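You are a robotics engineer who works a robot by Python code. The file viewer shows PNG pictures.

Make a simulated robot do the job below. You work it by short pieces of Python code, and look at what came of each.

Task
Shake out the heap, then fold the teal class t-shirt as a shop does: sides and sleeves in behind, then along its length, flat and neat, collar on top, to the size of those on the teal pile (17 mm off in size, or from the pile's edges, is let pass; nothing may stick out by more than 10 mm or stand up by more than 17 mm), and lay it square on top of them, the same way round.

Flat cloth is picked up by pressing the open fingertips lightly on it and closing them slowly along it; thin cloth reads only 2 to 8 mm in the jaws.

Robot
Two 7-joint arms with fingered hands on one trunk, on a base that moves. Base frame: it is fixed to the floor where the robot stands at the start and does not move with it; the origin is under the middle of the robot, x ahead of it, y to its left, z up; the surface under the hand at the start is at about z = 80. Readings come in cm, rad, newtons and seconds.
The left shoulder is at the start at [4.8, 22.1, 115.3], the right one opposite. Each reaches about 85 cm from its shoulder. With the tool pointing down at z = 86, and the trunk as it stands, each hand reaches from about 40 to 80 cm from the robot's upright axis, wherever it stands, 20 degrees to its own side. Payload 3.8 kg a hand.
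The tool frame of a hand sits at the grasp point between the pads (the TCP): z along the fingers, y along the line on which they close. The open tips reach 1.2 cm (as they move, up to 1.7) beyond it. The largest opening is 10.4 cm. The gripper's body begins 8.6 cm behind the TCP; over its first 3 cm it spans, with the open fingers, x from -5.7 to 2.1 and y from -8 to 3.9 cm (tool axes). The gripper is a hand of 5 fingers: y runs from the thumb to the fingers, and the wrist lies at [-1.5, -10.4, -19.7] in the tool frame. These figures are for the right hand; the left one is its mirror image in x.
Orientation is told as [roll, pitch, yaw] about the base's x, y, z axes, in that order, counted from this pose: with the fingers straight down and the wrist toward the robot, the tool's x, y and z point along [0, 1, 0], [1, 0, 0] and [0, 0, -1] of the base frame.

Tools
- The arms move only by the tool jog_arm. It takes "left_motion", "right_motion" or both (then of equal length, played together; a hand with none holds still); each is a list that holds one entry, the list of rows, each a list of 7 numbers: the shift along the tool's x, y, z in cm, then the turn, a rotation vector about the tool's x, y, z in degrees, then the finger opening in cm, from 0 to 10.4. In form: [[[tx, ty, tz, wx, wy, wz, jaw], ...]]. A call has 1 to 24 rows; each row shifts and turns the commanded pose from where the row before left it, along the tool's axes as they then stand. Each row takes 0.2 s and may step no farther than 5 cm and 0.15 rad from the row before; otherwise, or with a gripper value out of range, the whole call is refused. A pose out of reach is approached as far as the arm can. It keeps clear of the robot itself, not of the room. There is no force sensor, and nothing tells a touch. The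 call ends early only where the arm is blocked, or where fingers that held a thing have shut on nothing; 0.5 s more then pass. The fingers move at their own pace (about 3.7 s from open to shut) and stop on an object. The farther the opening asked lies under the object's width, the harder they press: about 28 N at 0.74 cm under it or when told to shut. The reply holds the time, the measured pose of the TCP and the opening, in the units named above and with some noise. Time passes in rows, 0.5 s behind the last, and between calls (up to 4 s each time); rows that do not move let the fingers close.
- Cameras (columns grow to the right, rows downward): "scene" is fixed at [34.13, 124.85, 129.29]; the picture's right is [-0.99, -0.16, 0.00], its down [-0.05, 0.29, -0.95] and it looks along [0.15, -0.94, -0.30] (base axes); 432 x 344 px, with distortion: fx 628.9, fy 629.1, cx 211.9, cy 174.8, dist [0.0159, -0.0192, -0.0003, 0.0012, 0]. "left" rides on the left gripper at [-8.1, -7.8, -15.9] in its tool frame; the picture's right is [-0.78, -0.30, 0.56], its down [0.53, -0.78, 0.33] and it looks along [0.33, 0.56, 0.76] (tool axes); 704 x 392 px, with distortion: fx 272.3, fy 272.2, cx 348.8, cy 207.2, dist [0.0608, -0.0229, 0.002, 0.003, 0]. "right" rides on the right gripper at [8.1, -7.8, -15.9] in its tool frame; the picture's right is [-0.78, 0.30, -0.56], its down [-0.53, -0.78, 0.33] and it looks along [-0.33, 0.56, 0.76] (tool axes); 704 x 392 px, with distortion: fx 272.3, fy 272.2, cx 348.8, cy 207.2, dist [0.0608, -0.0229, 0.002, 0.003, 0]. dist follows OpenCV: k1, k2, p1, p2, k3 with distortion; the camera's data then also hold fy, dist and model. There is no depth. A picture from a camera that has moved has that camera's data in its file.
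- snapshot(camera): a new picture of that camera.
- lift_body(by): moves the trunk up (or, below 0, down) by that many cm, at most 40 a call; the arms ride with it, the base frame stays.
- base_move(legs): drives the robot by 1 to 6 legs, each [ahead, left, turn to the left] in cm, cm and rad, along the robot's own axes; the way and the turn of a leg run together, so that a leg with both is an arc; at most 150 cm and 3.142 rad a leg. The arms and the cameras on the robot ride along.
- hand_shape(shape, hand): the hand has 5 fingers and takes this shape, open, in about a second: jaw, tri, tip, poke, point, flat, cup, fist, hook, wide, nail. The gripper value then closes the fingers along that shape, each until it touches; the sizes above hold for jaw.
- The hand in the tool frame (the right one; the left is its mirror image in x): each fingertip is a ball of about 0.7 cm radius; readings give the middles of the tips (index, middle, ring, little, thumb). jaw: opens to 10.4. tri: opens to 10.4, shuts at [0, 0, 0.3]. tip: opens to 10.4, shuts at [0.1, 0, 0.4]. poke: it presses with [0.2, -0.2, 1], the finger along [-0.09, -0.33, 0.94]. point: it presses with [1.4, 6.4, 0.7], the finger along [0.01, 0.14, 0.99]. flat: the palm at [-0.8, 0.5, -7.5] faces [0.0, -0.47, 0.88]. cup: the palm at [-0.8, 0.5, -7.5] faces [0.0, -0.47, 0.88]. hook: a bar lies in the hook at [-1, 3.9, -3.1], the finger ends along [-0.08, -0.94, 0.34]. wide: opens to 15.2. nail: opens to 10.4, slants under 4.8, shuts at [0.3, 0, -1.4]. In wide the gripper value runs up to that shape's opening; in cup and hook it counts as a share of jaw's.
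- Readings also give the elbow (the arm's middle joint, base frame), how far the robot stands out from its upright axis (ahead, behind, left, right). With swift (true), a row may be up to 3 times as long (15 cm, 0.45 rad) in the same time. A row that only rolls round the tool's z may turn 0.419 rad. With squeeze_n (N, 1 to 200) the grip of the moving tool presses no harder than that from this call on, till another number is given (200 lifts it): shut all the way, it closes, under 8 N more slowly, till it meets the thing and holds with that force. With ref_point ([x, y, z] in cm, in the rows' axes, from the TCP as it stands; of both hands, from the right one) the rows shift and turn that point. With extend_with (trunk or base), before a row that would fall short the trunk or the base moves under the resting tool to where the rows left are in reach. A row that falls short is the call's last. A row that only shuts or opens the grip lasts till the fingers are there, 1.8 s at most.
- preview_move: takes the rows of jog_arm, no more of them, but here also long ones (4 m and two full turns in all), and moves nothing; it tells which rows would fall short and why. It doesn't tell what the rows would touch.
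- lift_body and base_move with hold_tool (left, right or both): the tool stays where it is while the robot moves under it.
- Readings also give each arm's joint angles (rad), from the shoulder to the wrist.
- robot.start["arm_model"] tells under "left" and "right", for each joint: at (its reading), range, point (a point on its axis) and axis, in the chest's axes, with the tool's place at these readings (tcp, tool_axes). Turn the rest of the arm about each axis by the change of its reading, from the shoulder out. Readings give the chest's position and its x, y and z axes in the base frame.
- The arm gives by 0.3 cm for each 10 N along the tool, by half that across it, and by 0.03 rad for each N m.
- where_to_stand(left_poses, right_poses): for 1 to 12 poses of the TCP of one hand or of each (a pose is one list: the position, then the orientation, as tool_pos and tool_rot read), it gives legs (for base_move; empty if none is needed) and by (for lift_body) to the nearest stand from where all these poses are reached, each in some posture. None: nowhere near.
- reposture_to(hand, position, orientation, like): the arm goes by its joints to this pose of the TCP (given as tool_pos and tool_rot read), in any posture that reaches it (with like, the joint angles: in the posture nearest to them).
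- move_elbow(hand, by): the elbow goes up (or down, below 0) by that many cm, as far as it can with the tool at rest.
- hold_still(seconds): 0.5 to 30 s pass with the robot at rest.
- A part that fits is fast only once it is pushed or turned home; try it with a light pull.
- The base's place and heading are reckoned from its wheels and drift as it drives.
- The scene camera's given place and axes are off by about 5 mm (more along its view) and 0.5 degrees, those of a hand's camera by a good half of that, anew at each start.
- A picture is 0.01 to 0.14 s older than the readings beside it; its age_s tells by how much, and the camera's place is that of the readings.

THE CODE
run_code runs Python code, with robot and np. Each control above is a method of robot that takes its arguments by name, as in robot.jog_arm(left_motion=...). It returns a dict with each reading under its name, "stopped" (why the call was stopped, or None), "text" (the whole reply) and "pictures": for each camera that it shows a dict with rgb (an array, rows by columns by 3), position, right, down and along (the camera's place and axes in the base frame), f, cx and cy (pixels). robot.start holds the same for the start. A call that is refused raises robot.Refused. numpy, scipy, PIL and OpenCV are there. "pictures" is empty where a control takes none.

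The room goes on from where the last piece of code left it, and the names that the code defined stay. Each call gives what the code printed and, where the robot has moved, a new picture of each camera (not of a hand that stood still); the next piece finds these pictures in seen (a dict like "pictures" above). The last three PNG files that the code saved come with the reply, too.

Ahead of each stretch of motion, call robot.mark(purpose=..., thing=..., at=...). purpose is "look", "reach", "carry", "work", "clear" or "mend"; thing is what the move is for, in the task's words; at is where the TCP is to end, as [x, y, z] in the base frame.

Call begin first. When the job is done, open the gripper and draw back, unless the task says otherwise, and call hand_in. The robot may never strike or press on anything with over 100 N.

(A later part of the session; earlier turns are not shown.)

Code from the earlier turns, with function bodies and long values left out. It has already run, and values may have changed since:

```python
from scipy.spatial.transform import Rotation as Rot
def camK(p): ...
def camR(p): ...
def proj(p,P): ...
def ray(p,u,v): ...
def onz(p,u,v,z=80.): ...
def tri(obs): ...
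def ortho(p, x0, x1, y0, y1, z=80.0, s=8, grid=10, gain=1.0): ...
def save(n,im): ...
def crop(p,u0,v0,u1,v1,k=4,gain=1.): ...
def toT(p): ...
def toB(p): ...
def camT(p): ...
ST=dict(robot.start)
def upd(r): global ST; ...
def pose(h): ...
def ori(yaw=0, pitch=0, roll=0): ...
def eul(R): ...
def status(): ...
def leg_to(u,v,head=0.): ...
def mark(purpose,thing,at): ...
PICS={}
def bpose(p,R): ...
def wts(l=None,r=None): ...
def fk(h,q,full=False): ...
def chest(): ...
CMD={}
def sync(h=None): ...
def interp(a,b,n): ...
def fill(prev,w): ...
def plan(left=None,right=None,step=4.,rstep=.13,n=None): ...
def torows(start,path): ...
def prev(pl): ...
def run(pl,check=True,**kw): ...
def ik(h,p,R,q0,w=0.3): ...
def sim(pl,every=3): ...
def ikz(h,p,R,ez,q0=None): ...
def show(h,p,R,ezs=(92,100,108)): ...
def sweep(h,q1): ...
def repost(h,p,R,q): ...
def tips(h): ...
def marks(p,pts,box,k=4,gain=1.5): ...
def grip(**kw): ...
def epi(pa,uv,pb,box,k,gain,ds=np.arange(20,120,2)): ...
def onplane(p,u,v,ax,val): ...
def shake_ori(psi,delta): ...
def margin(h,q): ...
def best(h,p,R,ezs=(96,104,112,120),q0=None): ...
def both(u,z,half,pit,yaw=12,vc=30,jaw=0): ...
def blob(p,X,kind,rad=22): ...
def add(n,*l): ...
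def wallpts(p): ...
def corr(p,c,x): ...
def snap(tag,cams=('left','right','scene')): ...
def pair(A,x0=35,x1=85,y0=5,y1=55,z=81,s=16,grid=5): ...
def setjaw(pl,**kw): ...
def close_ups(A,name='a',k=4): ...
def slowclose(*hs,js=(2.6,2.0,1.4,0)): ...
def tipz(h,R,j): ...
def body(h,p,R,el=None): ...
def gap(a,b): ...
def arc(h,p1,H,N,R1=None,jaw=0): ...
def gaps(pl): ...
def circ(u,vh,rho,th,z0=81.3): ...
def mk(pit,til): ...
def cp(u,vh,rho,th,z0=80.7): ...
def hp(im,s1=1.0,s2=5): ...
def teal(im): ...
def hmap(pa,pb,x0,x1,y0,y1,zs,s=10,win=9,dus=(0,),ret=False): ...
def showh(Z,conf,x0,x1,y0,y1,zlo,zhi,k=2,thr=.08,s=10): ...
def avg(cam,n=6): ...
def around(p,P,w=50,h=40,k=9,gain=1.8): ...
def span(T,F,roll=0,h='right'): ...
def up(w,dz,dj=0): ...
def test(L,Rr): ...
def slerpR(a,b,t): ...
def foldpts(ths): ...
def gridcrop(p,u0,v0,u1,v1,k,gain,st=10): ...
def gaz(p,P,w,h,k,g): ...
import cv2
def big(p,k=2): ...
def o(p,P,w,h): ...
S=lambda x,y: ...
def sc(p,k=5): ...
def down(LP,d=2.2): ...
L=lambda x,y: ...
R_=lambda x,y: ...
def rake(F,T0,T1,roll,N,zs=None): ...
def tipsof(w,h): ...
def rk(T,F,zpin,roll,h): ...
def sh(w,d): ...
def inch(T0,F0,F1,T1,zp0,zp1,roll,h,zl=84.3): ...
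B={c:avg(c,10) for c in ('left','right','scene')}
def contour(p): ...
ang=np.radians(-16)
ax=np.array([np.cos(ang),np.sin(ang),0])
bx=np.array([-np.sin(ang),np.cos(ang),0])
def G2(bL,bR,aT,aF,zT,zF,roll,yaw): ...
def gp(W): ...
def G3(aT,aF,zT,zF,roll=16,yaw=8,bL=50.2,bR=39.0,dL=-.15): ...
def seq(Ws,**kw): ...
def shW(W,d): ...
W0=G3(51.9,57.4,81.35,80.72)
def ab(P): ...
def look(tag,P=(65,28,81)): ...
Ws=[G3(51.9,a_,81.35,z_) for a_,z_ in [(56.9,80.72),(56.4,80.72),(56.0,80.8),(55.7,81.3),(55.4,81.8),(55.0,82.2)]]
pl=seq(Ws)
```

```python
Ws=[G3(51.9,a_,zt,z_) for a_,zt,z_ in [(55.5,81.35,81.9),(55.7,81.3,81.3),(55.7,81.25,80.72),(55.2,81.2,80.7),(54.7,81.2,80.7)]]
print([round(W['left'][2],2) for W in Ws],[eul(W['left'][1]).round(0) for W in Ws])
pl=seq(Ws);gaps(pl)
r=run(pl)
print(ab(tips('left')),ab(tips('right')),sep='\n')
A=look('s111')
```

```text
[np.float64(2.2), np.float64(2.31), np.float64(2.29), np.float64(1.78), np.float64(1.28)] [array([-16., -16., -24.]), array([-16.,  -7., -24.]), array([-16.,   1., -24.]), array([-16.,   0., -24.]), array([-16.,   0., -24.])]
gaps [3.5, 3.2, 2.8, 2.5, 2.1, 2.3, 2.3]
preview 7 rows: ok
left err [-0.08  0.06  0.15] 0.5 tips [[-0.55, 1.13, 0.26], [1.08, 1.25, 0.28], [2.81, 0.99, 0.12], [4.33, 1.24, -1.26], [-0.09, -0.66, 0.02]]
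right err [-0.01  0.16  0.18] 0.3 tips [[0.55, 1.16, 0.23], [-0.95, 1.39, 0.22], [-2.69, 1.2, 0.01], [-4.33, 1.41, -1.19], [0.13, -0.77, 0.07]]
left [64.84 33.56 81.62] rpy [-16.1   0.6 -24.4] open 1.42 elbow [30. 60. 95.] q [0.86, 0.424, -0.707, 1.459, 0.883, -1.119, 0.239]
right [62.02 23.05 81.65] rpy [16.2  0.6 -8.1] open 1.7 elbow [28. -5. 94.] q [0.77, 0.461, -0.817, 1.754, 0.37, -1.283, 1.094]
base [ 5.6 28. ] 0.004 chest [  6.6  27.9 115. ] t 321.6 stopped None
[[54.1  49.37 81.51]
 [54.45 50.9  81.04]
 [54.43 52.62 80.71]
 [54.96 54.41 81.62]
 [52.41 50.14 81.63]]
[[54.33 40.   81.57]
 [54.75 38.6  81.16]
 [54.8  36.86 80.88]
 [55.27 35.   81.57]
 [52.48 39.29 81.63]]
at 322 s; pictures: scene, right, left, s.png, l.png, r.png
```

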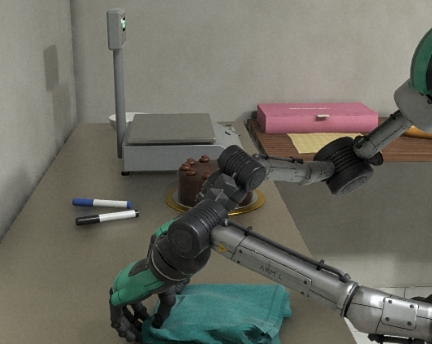

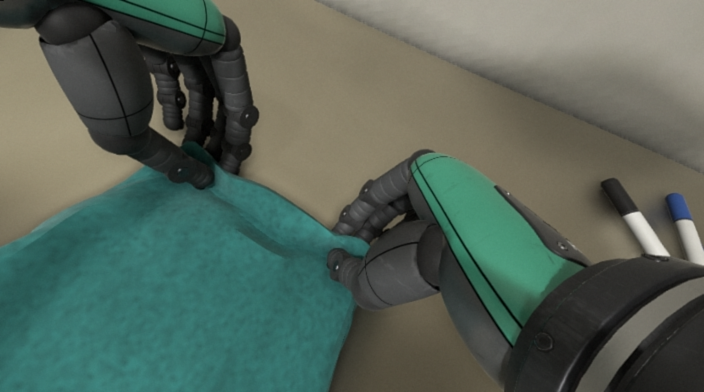

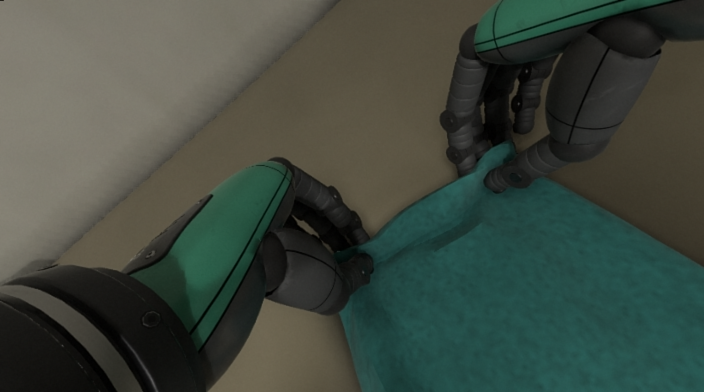

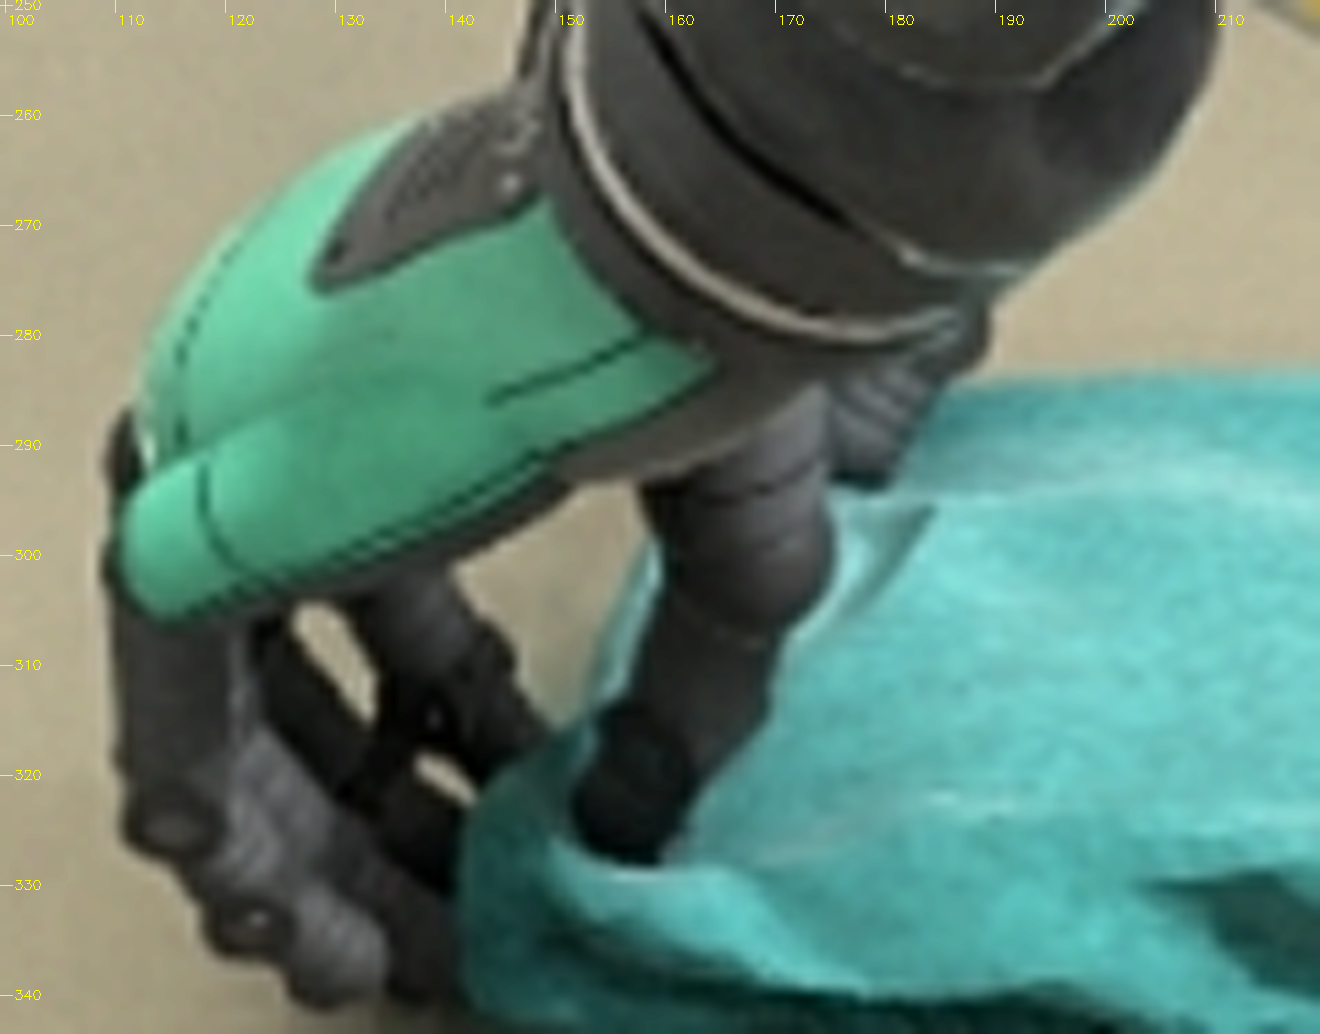

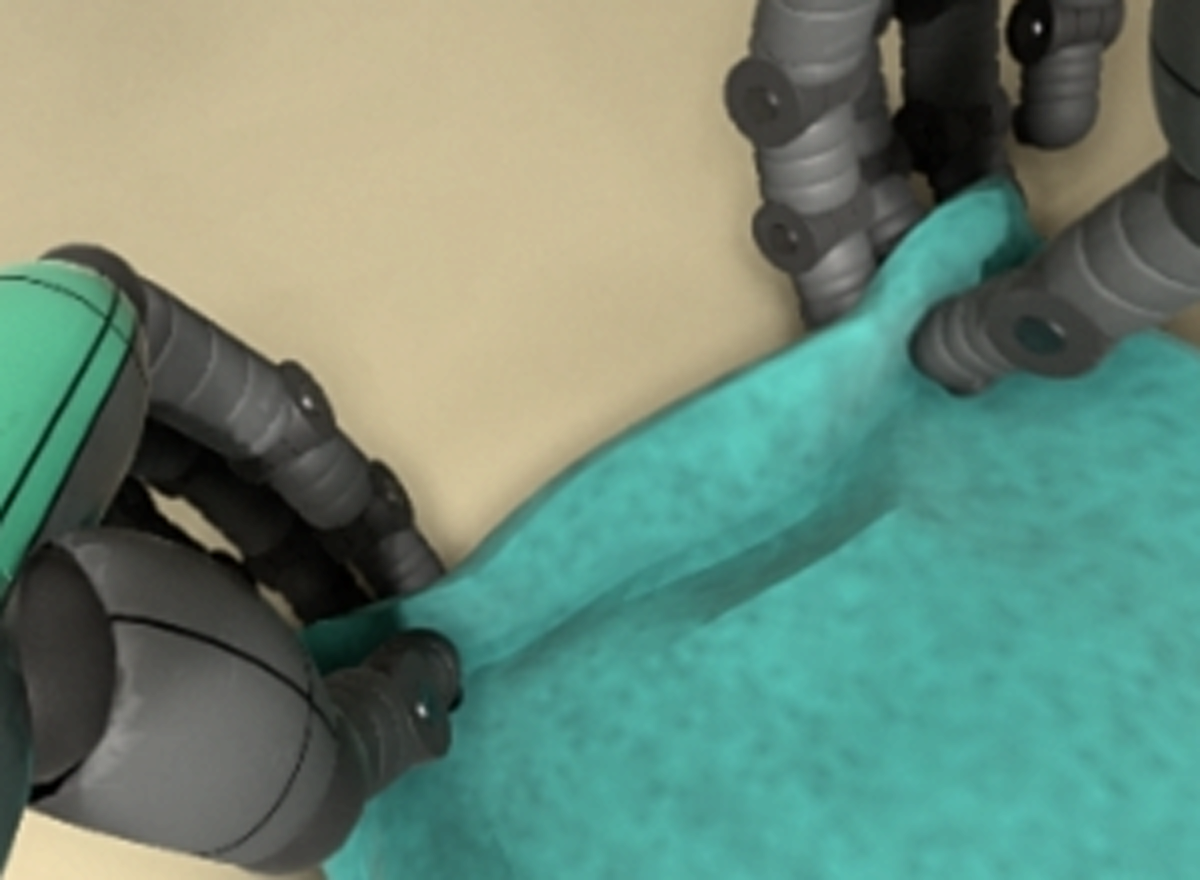

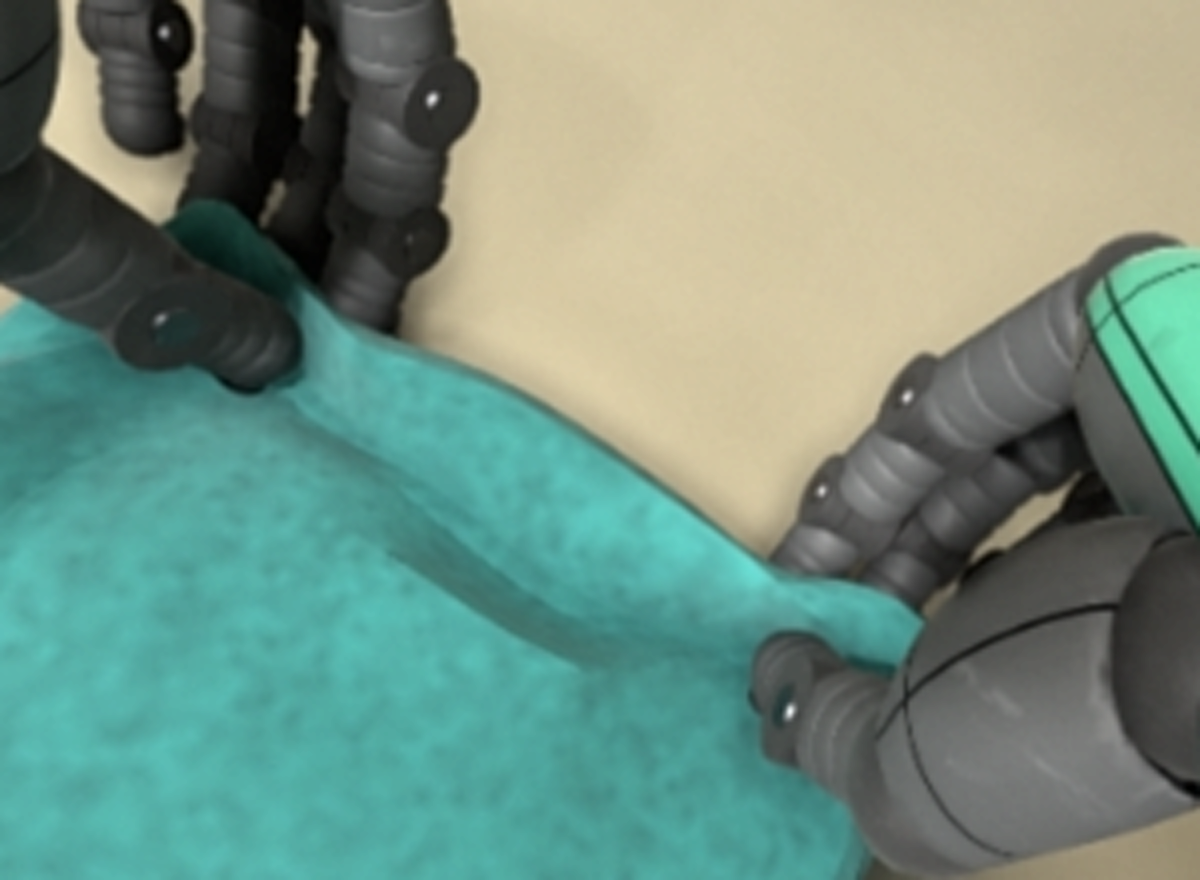

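```python
r=grip(left=0.0,right=0.0,squeeze_n=15)
print(ab(tips('left')),ab(tips('right')),sep='\n')
A=look('s112')
```

```text
left err [-0.02  0.07  0.18] 0.4 tips [[-0.62, 1.09, 0.36], [1.14, 1.13, 0.3], [2.82, 0.74, 0.12], [4.35, 0.76, -1.22], [-0.27, -0.66, 0.12]]
right err [0.03 0.11 0.18] 0.2 tips [[0.64, 1.24, 0.39], [-1.14, 1.05, 0.3], [-2.82, 0.7, 0.09], [-4.28, 0.89, -1.31], [0.19, -0.66, -0.02]]
left [64.89 33.58 81.65] rpy [-16.1   0.4 -24.4] open 1.01 elbow [30. 60. 95.] q [0.859, 0.426, -0.705, 1.459, 0.883, -1.115, 0.239]
right [62.06 23.   81.65] rpy [16.1  0.4 -8.2] open 0.96 elbow [28. -5. 94.] q [0.768, 0.463, -0.819, 1.756, 0.365, -1.279, 1.096]
base [ 5.6 28. ] 0.003 chest [  6.6  27.9 115. ] t 322.5 stopped None
[[54.1  49.32 81.47]
 [54.38 51.   81.04]
 [54.24 52.7  80.75]
 [54.53 54.52 81.61]
 [52.43 49.97 81.61]]
[[54.44 40.1  81.44]
 [54.49 38.36 81.04]
 [54.36 36.65 80.78]
 [54.8  34.9  81.72]
 [52.64 39.3  81.73]]
at 323 s; pictures: scene, right, s.png, l.png, r.png
```

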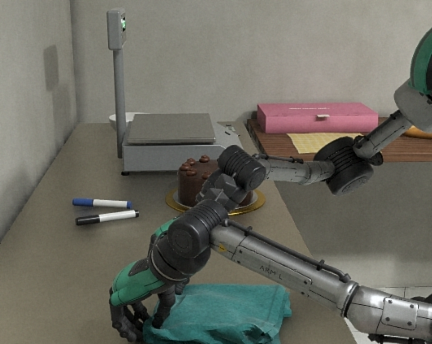

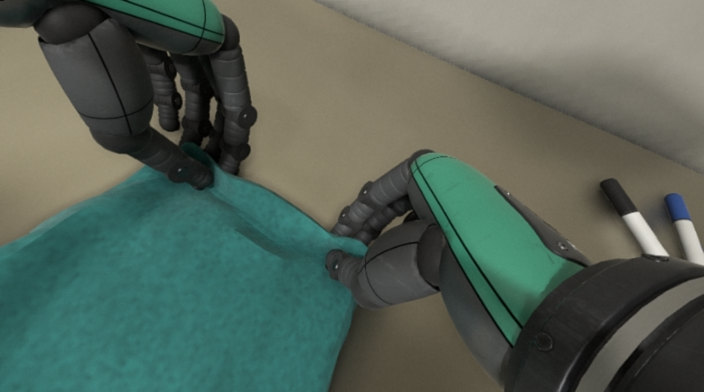

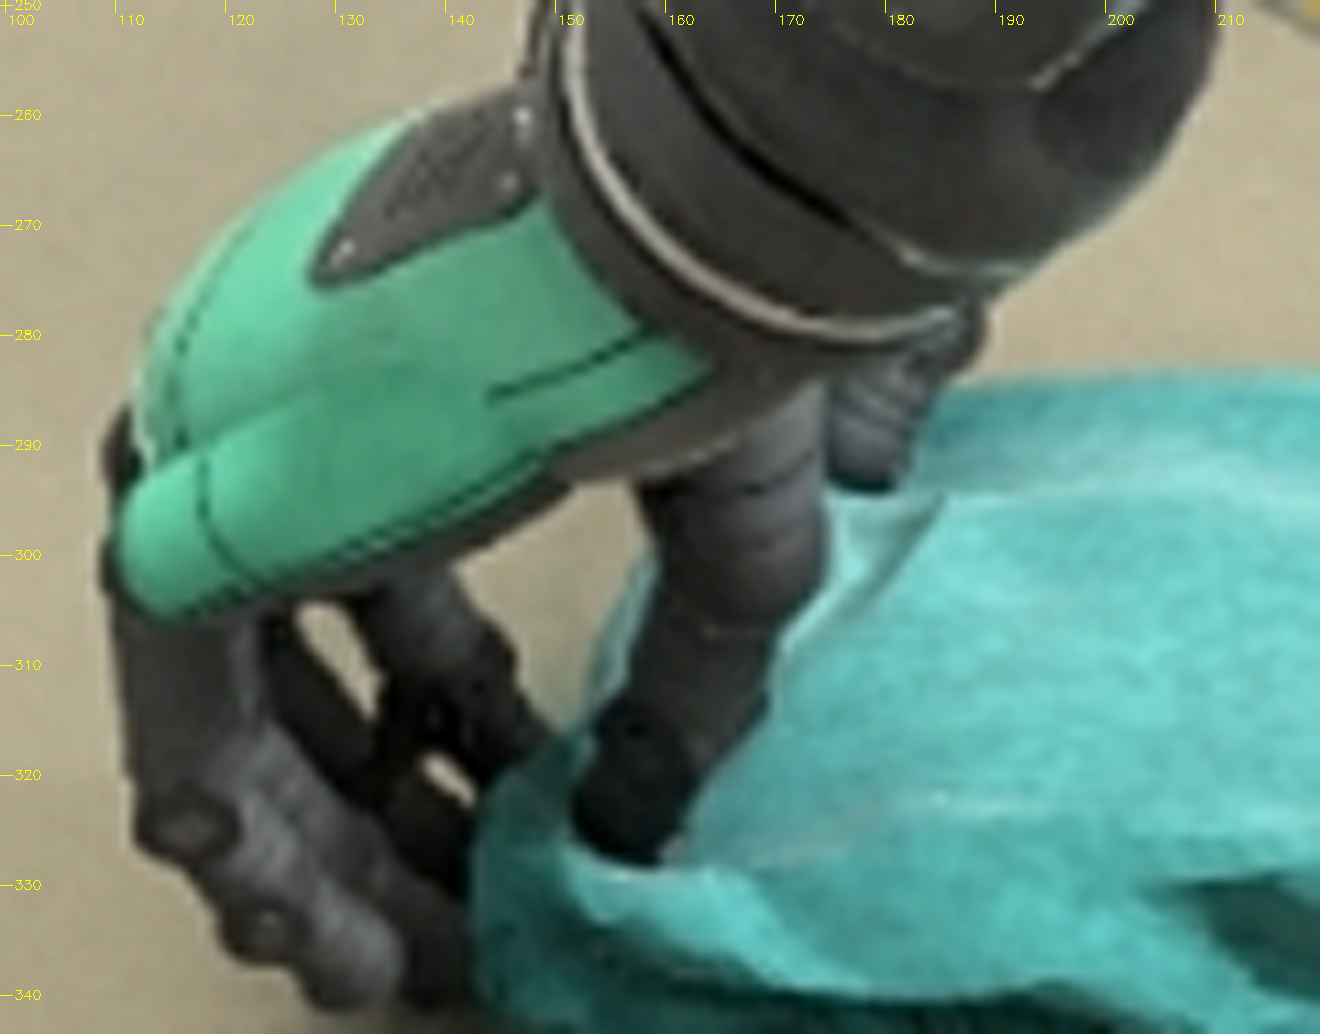

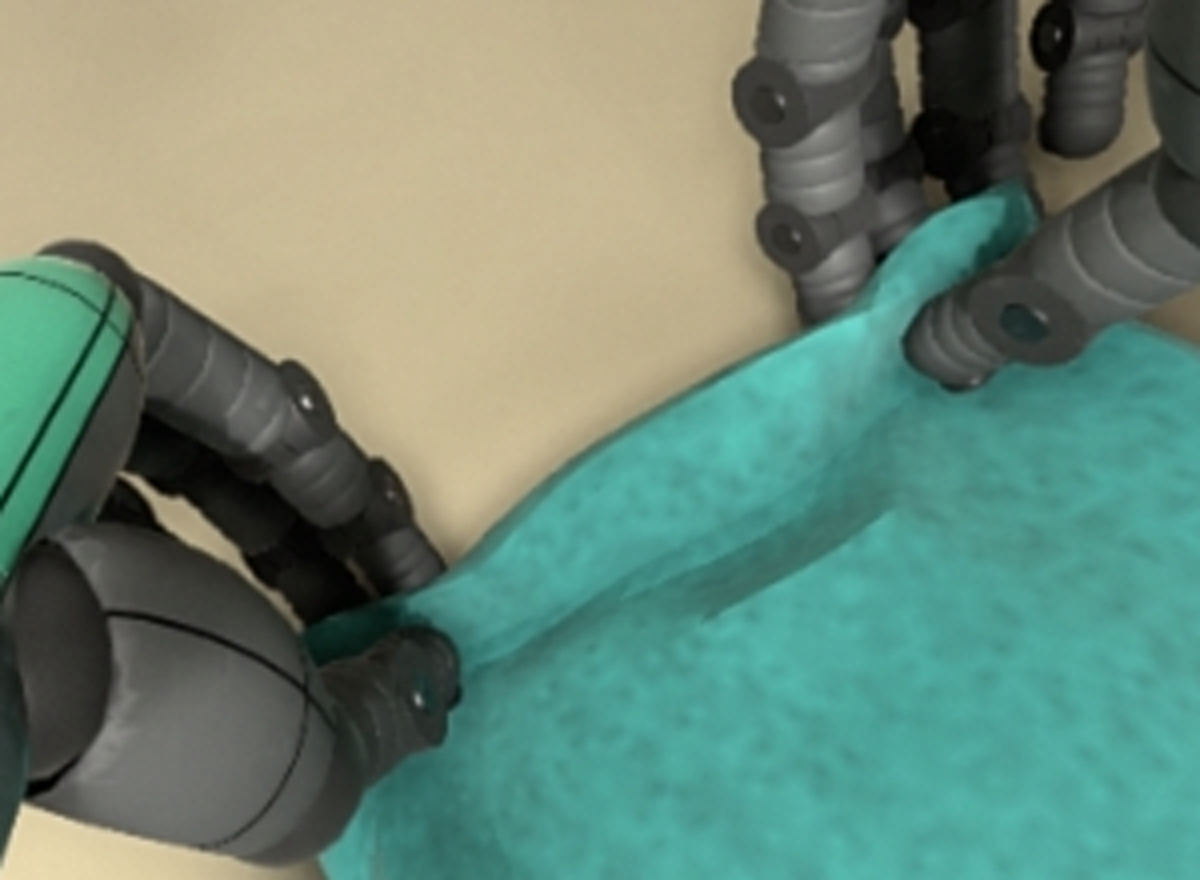

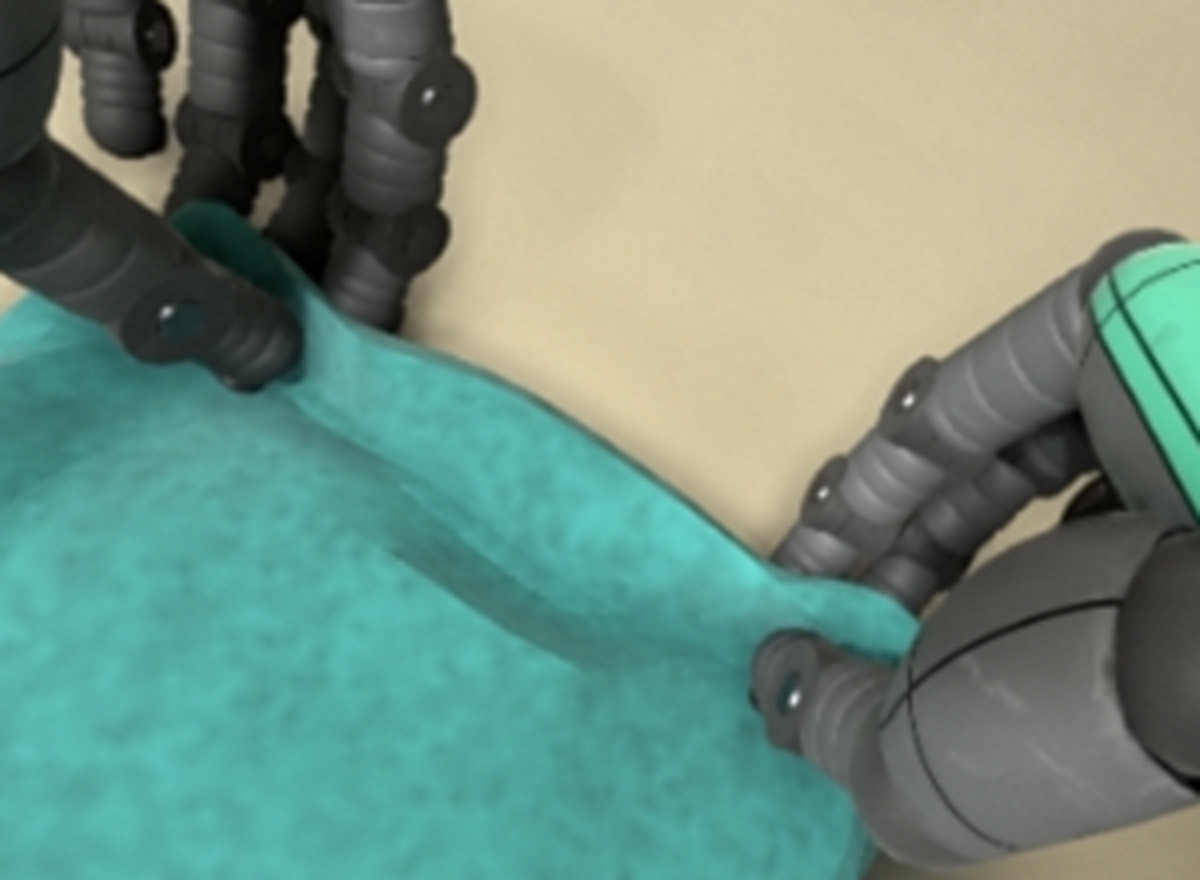

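```python
GR={h:CMD[h] for h in CMD}; M0=(GR['left'][0]+GR['right'][0])/2
def rig(M,yaw=0,pitch=0,jaw=0,spread=0):
    # yaw: heading of packet axis (abs, deg); pitch about the edge
    Q=Rot.from_euler('z',yaw,degrees=True).as_matrix()@Rot.from_euler('y',pitch,degrees=True).as_matrix()@Rot.from_euler('z',16,degrees=True).as_matrix()
    W={}
    for h,s in(('left',1),('right',-1)):
        W[h]=(np.array(M,float)+Q@(GR[h][0]-M0+s*spread/2*bx),Q@GR[h][1],jaw)
    return W
print(M0)
mark('carry','teal class t-shirt',list(M0+[-1.6,.5,6]))
pl=seq([rig(M0+[0,0,1.5],-16),rig(M0-1.5*ax+[0,0,6],-16)],step=[.5,1.0])
r=run(pl)
A=look('s113',(63,28,86))
save('s',gridcrop(A['scene'],100,220,320,344,7,1.6,20))
```

```text
[63.47208665 28.19702687 81.4749401 ]
preview 8 rows: ok
left err [0.02 0.09 0.05] 0.4 tips [[-0.62, 1.09, 0.36], [1.14, 1.13, 0.3], [2.82, 0.74, 0.12], [4.35, 0.76, -1.22], [-0.27, -0.66, 0.12]]
right err [0.04 0.15 0.04] 0.2 tips [[0.67, 1.11, 0.38], [-1.14, 1.05, 0.3], [-2.75, 0.59, 0.02], [-4.3, 0.74, -1.24], [0.1, -0.75, 0.11]]
left [63.49 34.01 87.52] rpy [-16.1   0.4 -24.4] open 0.96 elbow [31. 62. 96.] q [0.897, 0.471, -0.665, 1.604, 0.909, -1.25, 0.318]
right [60.62 23.45 87.51] rpy [16.1  0.4 -8.2] open 0.91 elbow [29. -6. 95.] q [0.833, 0.471, -0.789, 1.878, 0.422, -1.44, 1.115]
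base [ 5.6 28. ] 0.003 chest [  6.7  27.9 115. ] t 324.5 stopped None
at 325 s; pictures: scene, right, left, l.png, r.png, s.png
```

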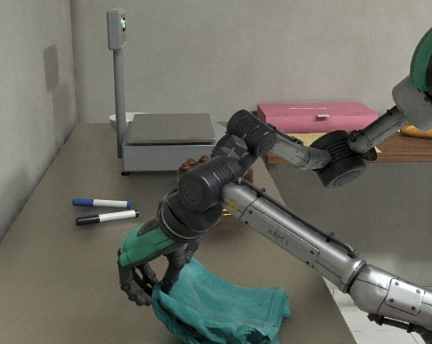

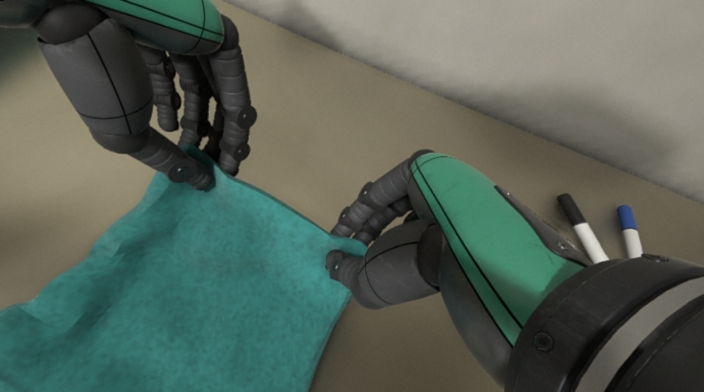

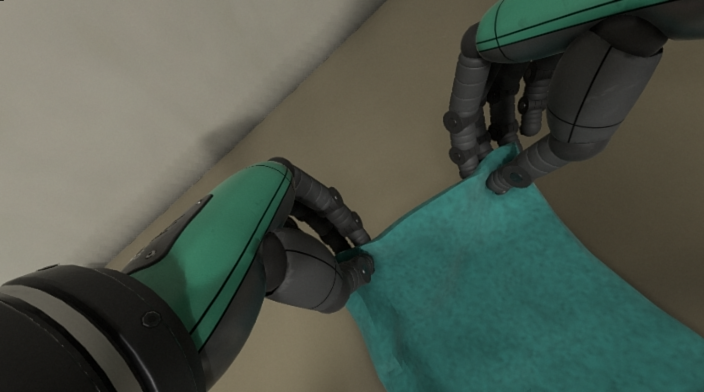

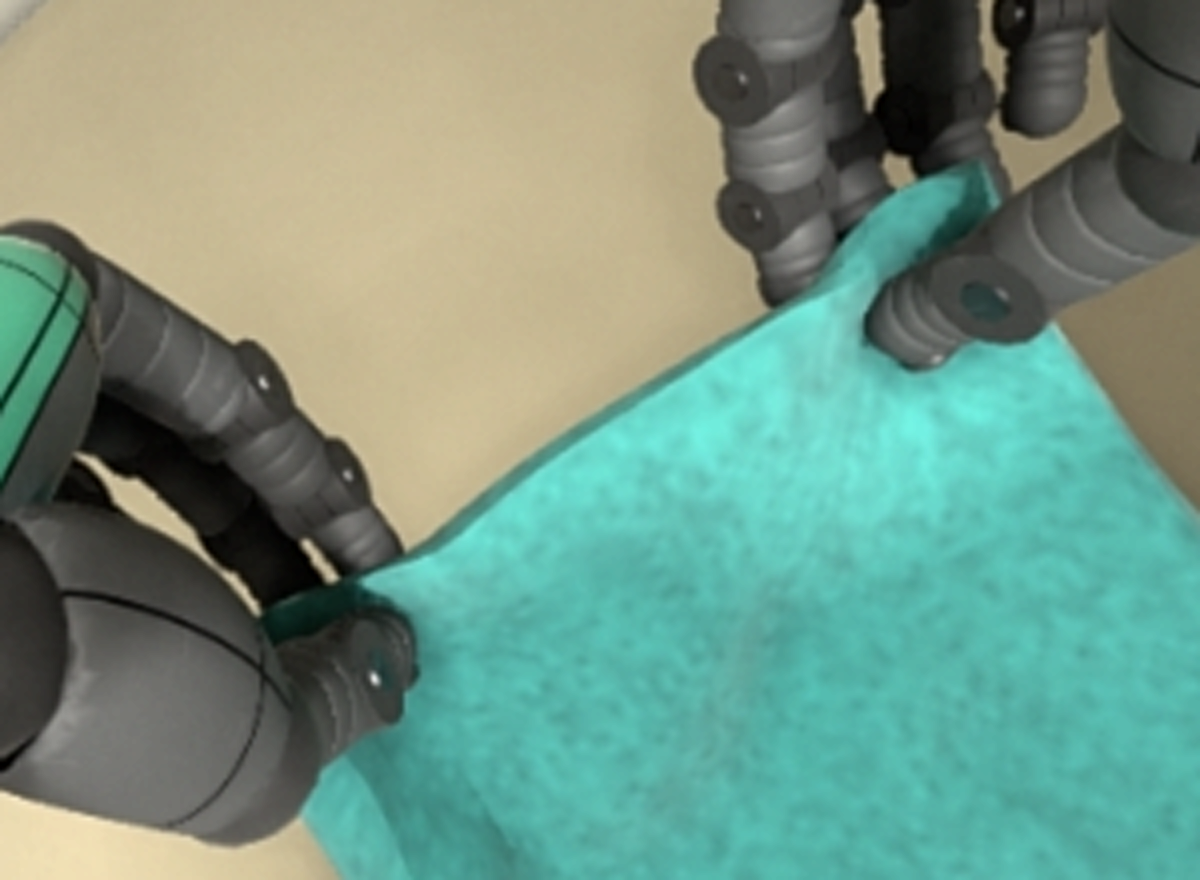

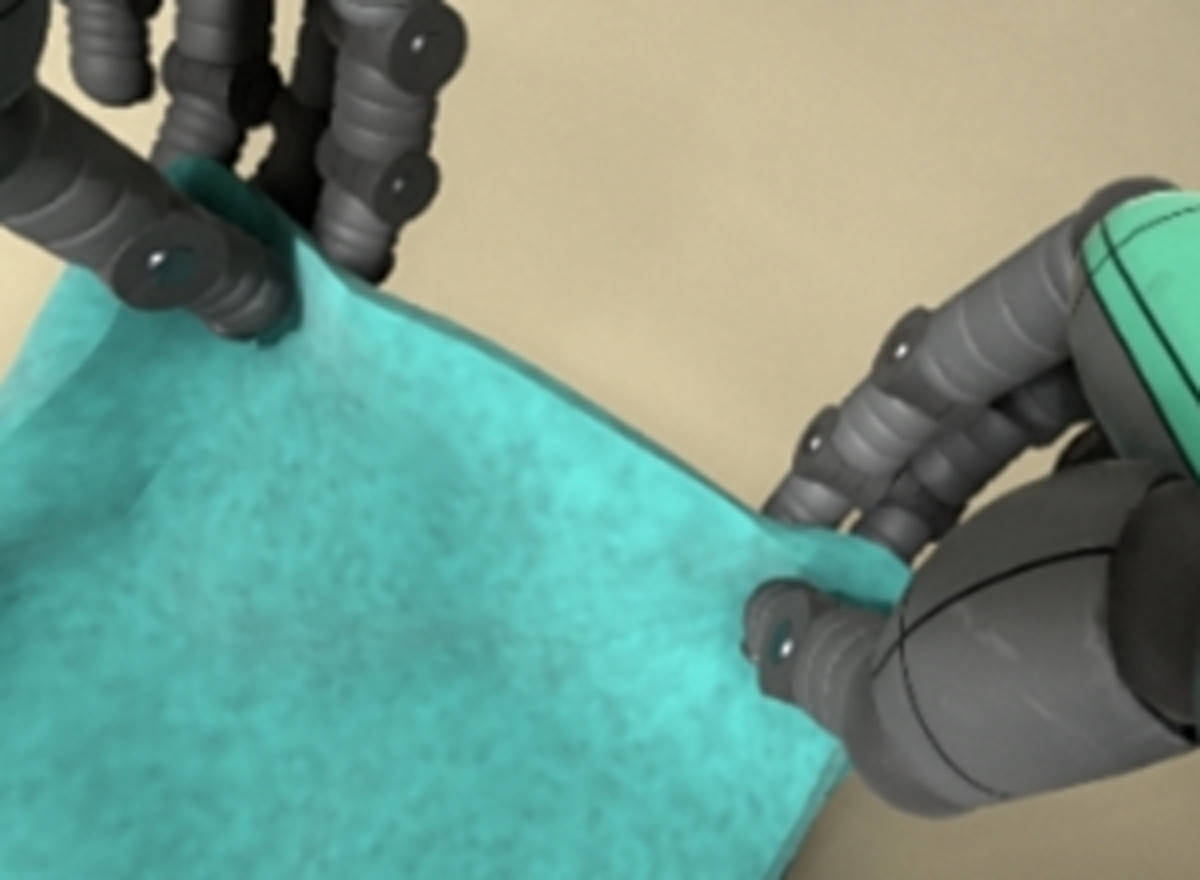

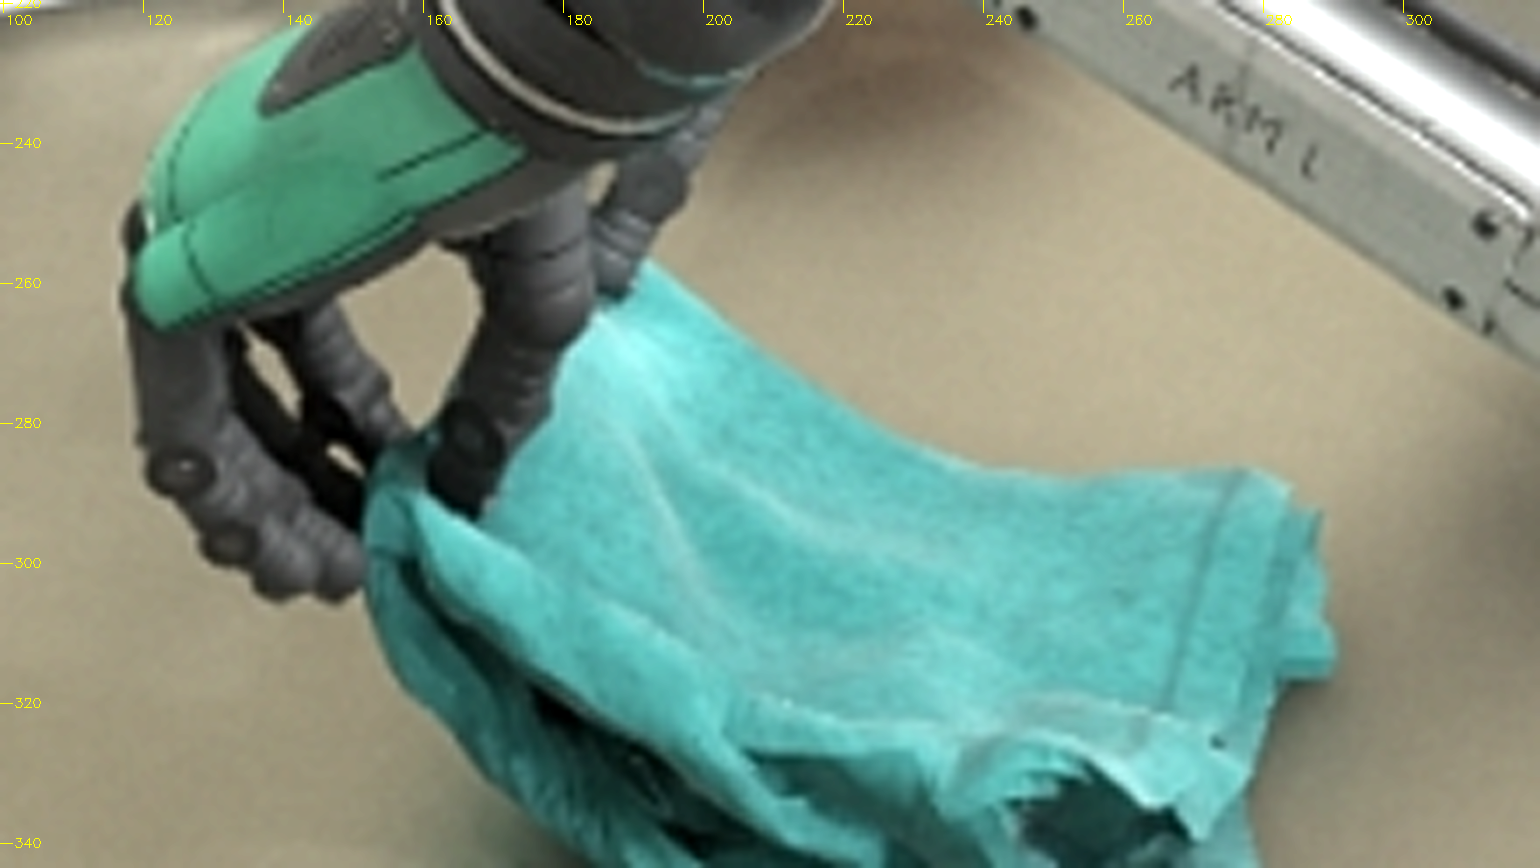

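```python
Ws=[rig(M0-3.8*ax+[0,0,12],-16,-8),rig(M0-5.5*ax+[0,0,18],-16,-16),rig(M0-5*ax+[0,0,23],-13,-22),rig(np.array([62,29,110.5]),0,-25)]
pl=seq(Ws,step=[1.5,1.5,1.3,1.3]);gaps(pl);sim(pl,30)
mark('carry','teal class t-shirt',[62,29,110.5])
r=run(pl)
A={c:avg(c,4) for c in ('left','right','scene')};PICS['s114']=A
save('s',gridcrop(A['scene'],80,90,280,300,6,1.6,20))
save('l',np.clip(big(A['left'],2)*1.7,0,255).astype(np.uint8)); save('r',np.clip(big(A['right'],2)*1.3,0,255).astype(np.uint8))
```

```text
gaps [2.3, 2.3, 2.3, 2.3, 2.3, 2.3, 2.3, 2.3, 2.3, 2.3, 2.3, 2.3, 2.3, 2.3, 2.3, 2.3, 2.2, 2.3, 2.3, 2.3]
left 19 [ 62.  34. 110.] e0.00 [ 1.07  0.51 -0.55  2.06  0.59 -1.46  0.74] elb [ 33.  63. 101.] wr [ 46.  43. 123.]
right 19 [ 62.  24. 111.] e0.00 [ 1.14  0.5  -0.64  2.04  0.57 -1.45  0.81] elb [ 34.  -7. 102.] wr [ 46.  15. 124.]
preview 20 rows: ok
left err [0.06 0.11 0.04] 0.4 tips [[-0.58, 1.11, 0.41], [1.14, 1.13, 0.3], [2.82, 0.74, 0.12], [4.35, 0.76, -1.22], [-0.12, -0.64, 0.1]]
right err [0.17 0.03 0.07] 0.3 tips [[0.45, 1.25, 0.35], [-1.06, 1.05, 0.41], [-2.75, 0.59, 0.02], [-4.3, 0.64, -1.24], [0.22, -0.7, 0.06]]
left [ 61.99  34.61 110.51] rpy [-12.4 -24.4  -9.1] open 0.94 elbow [ 33.  63. 101.] q [1.07, 0.511, -0.548, 2.065, 0.592, -1.456, 0.735]
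right [ 62.24  23.54 110.6 ] rpy [ 12.3 -24.2   8.5] open 0.86 elbow [ 34.  -7. 102.] q [1.143, 0.499, -0.644, 2.037, 0.569, -1.456, 0.815]
base [ 5.6 28. ] 0.003 chest [  6.7  27.9 115. ] t 329.2 stopped None
at 329 s; pictures: scene, right, left, s.png, l.png, r.png
```

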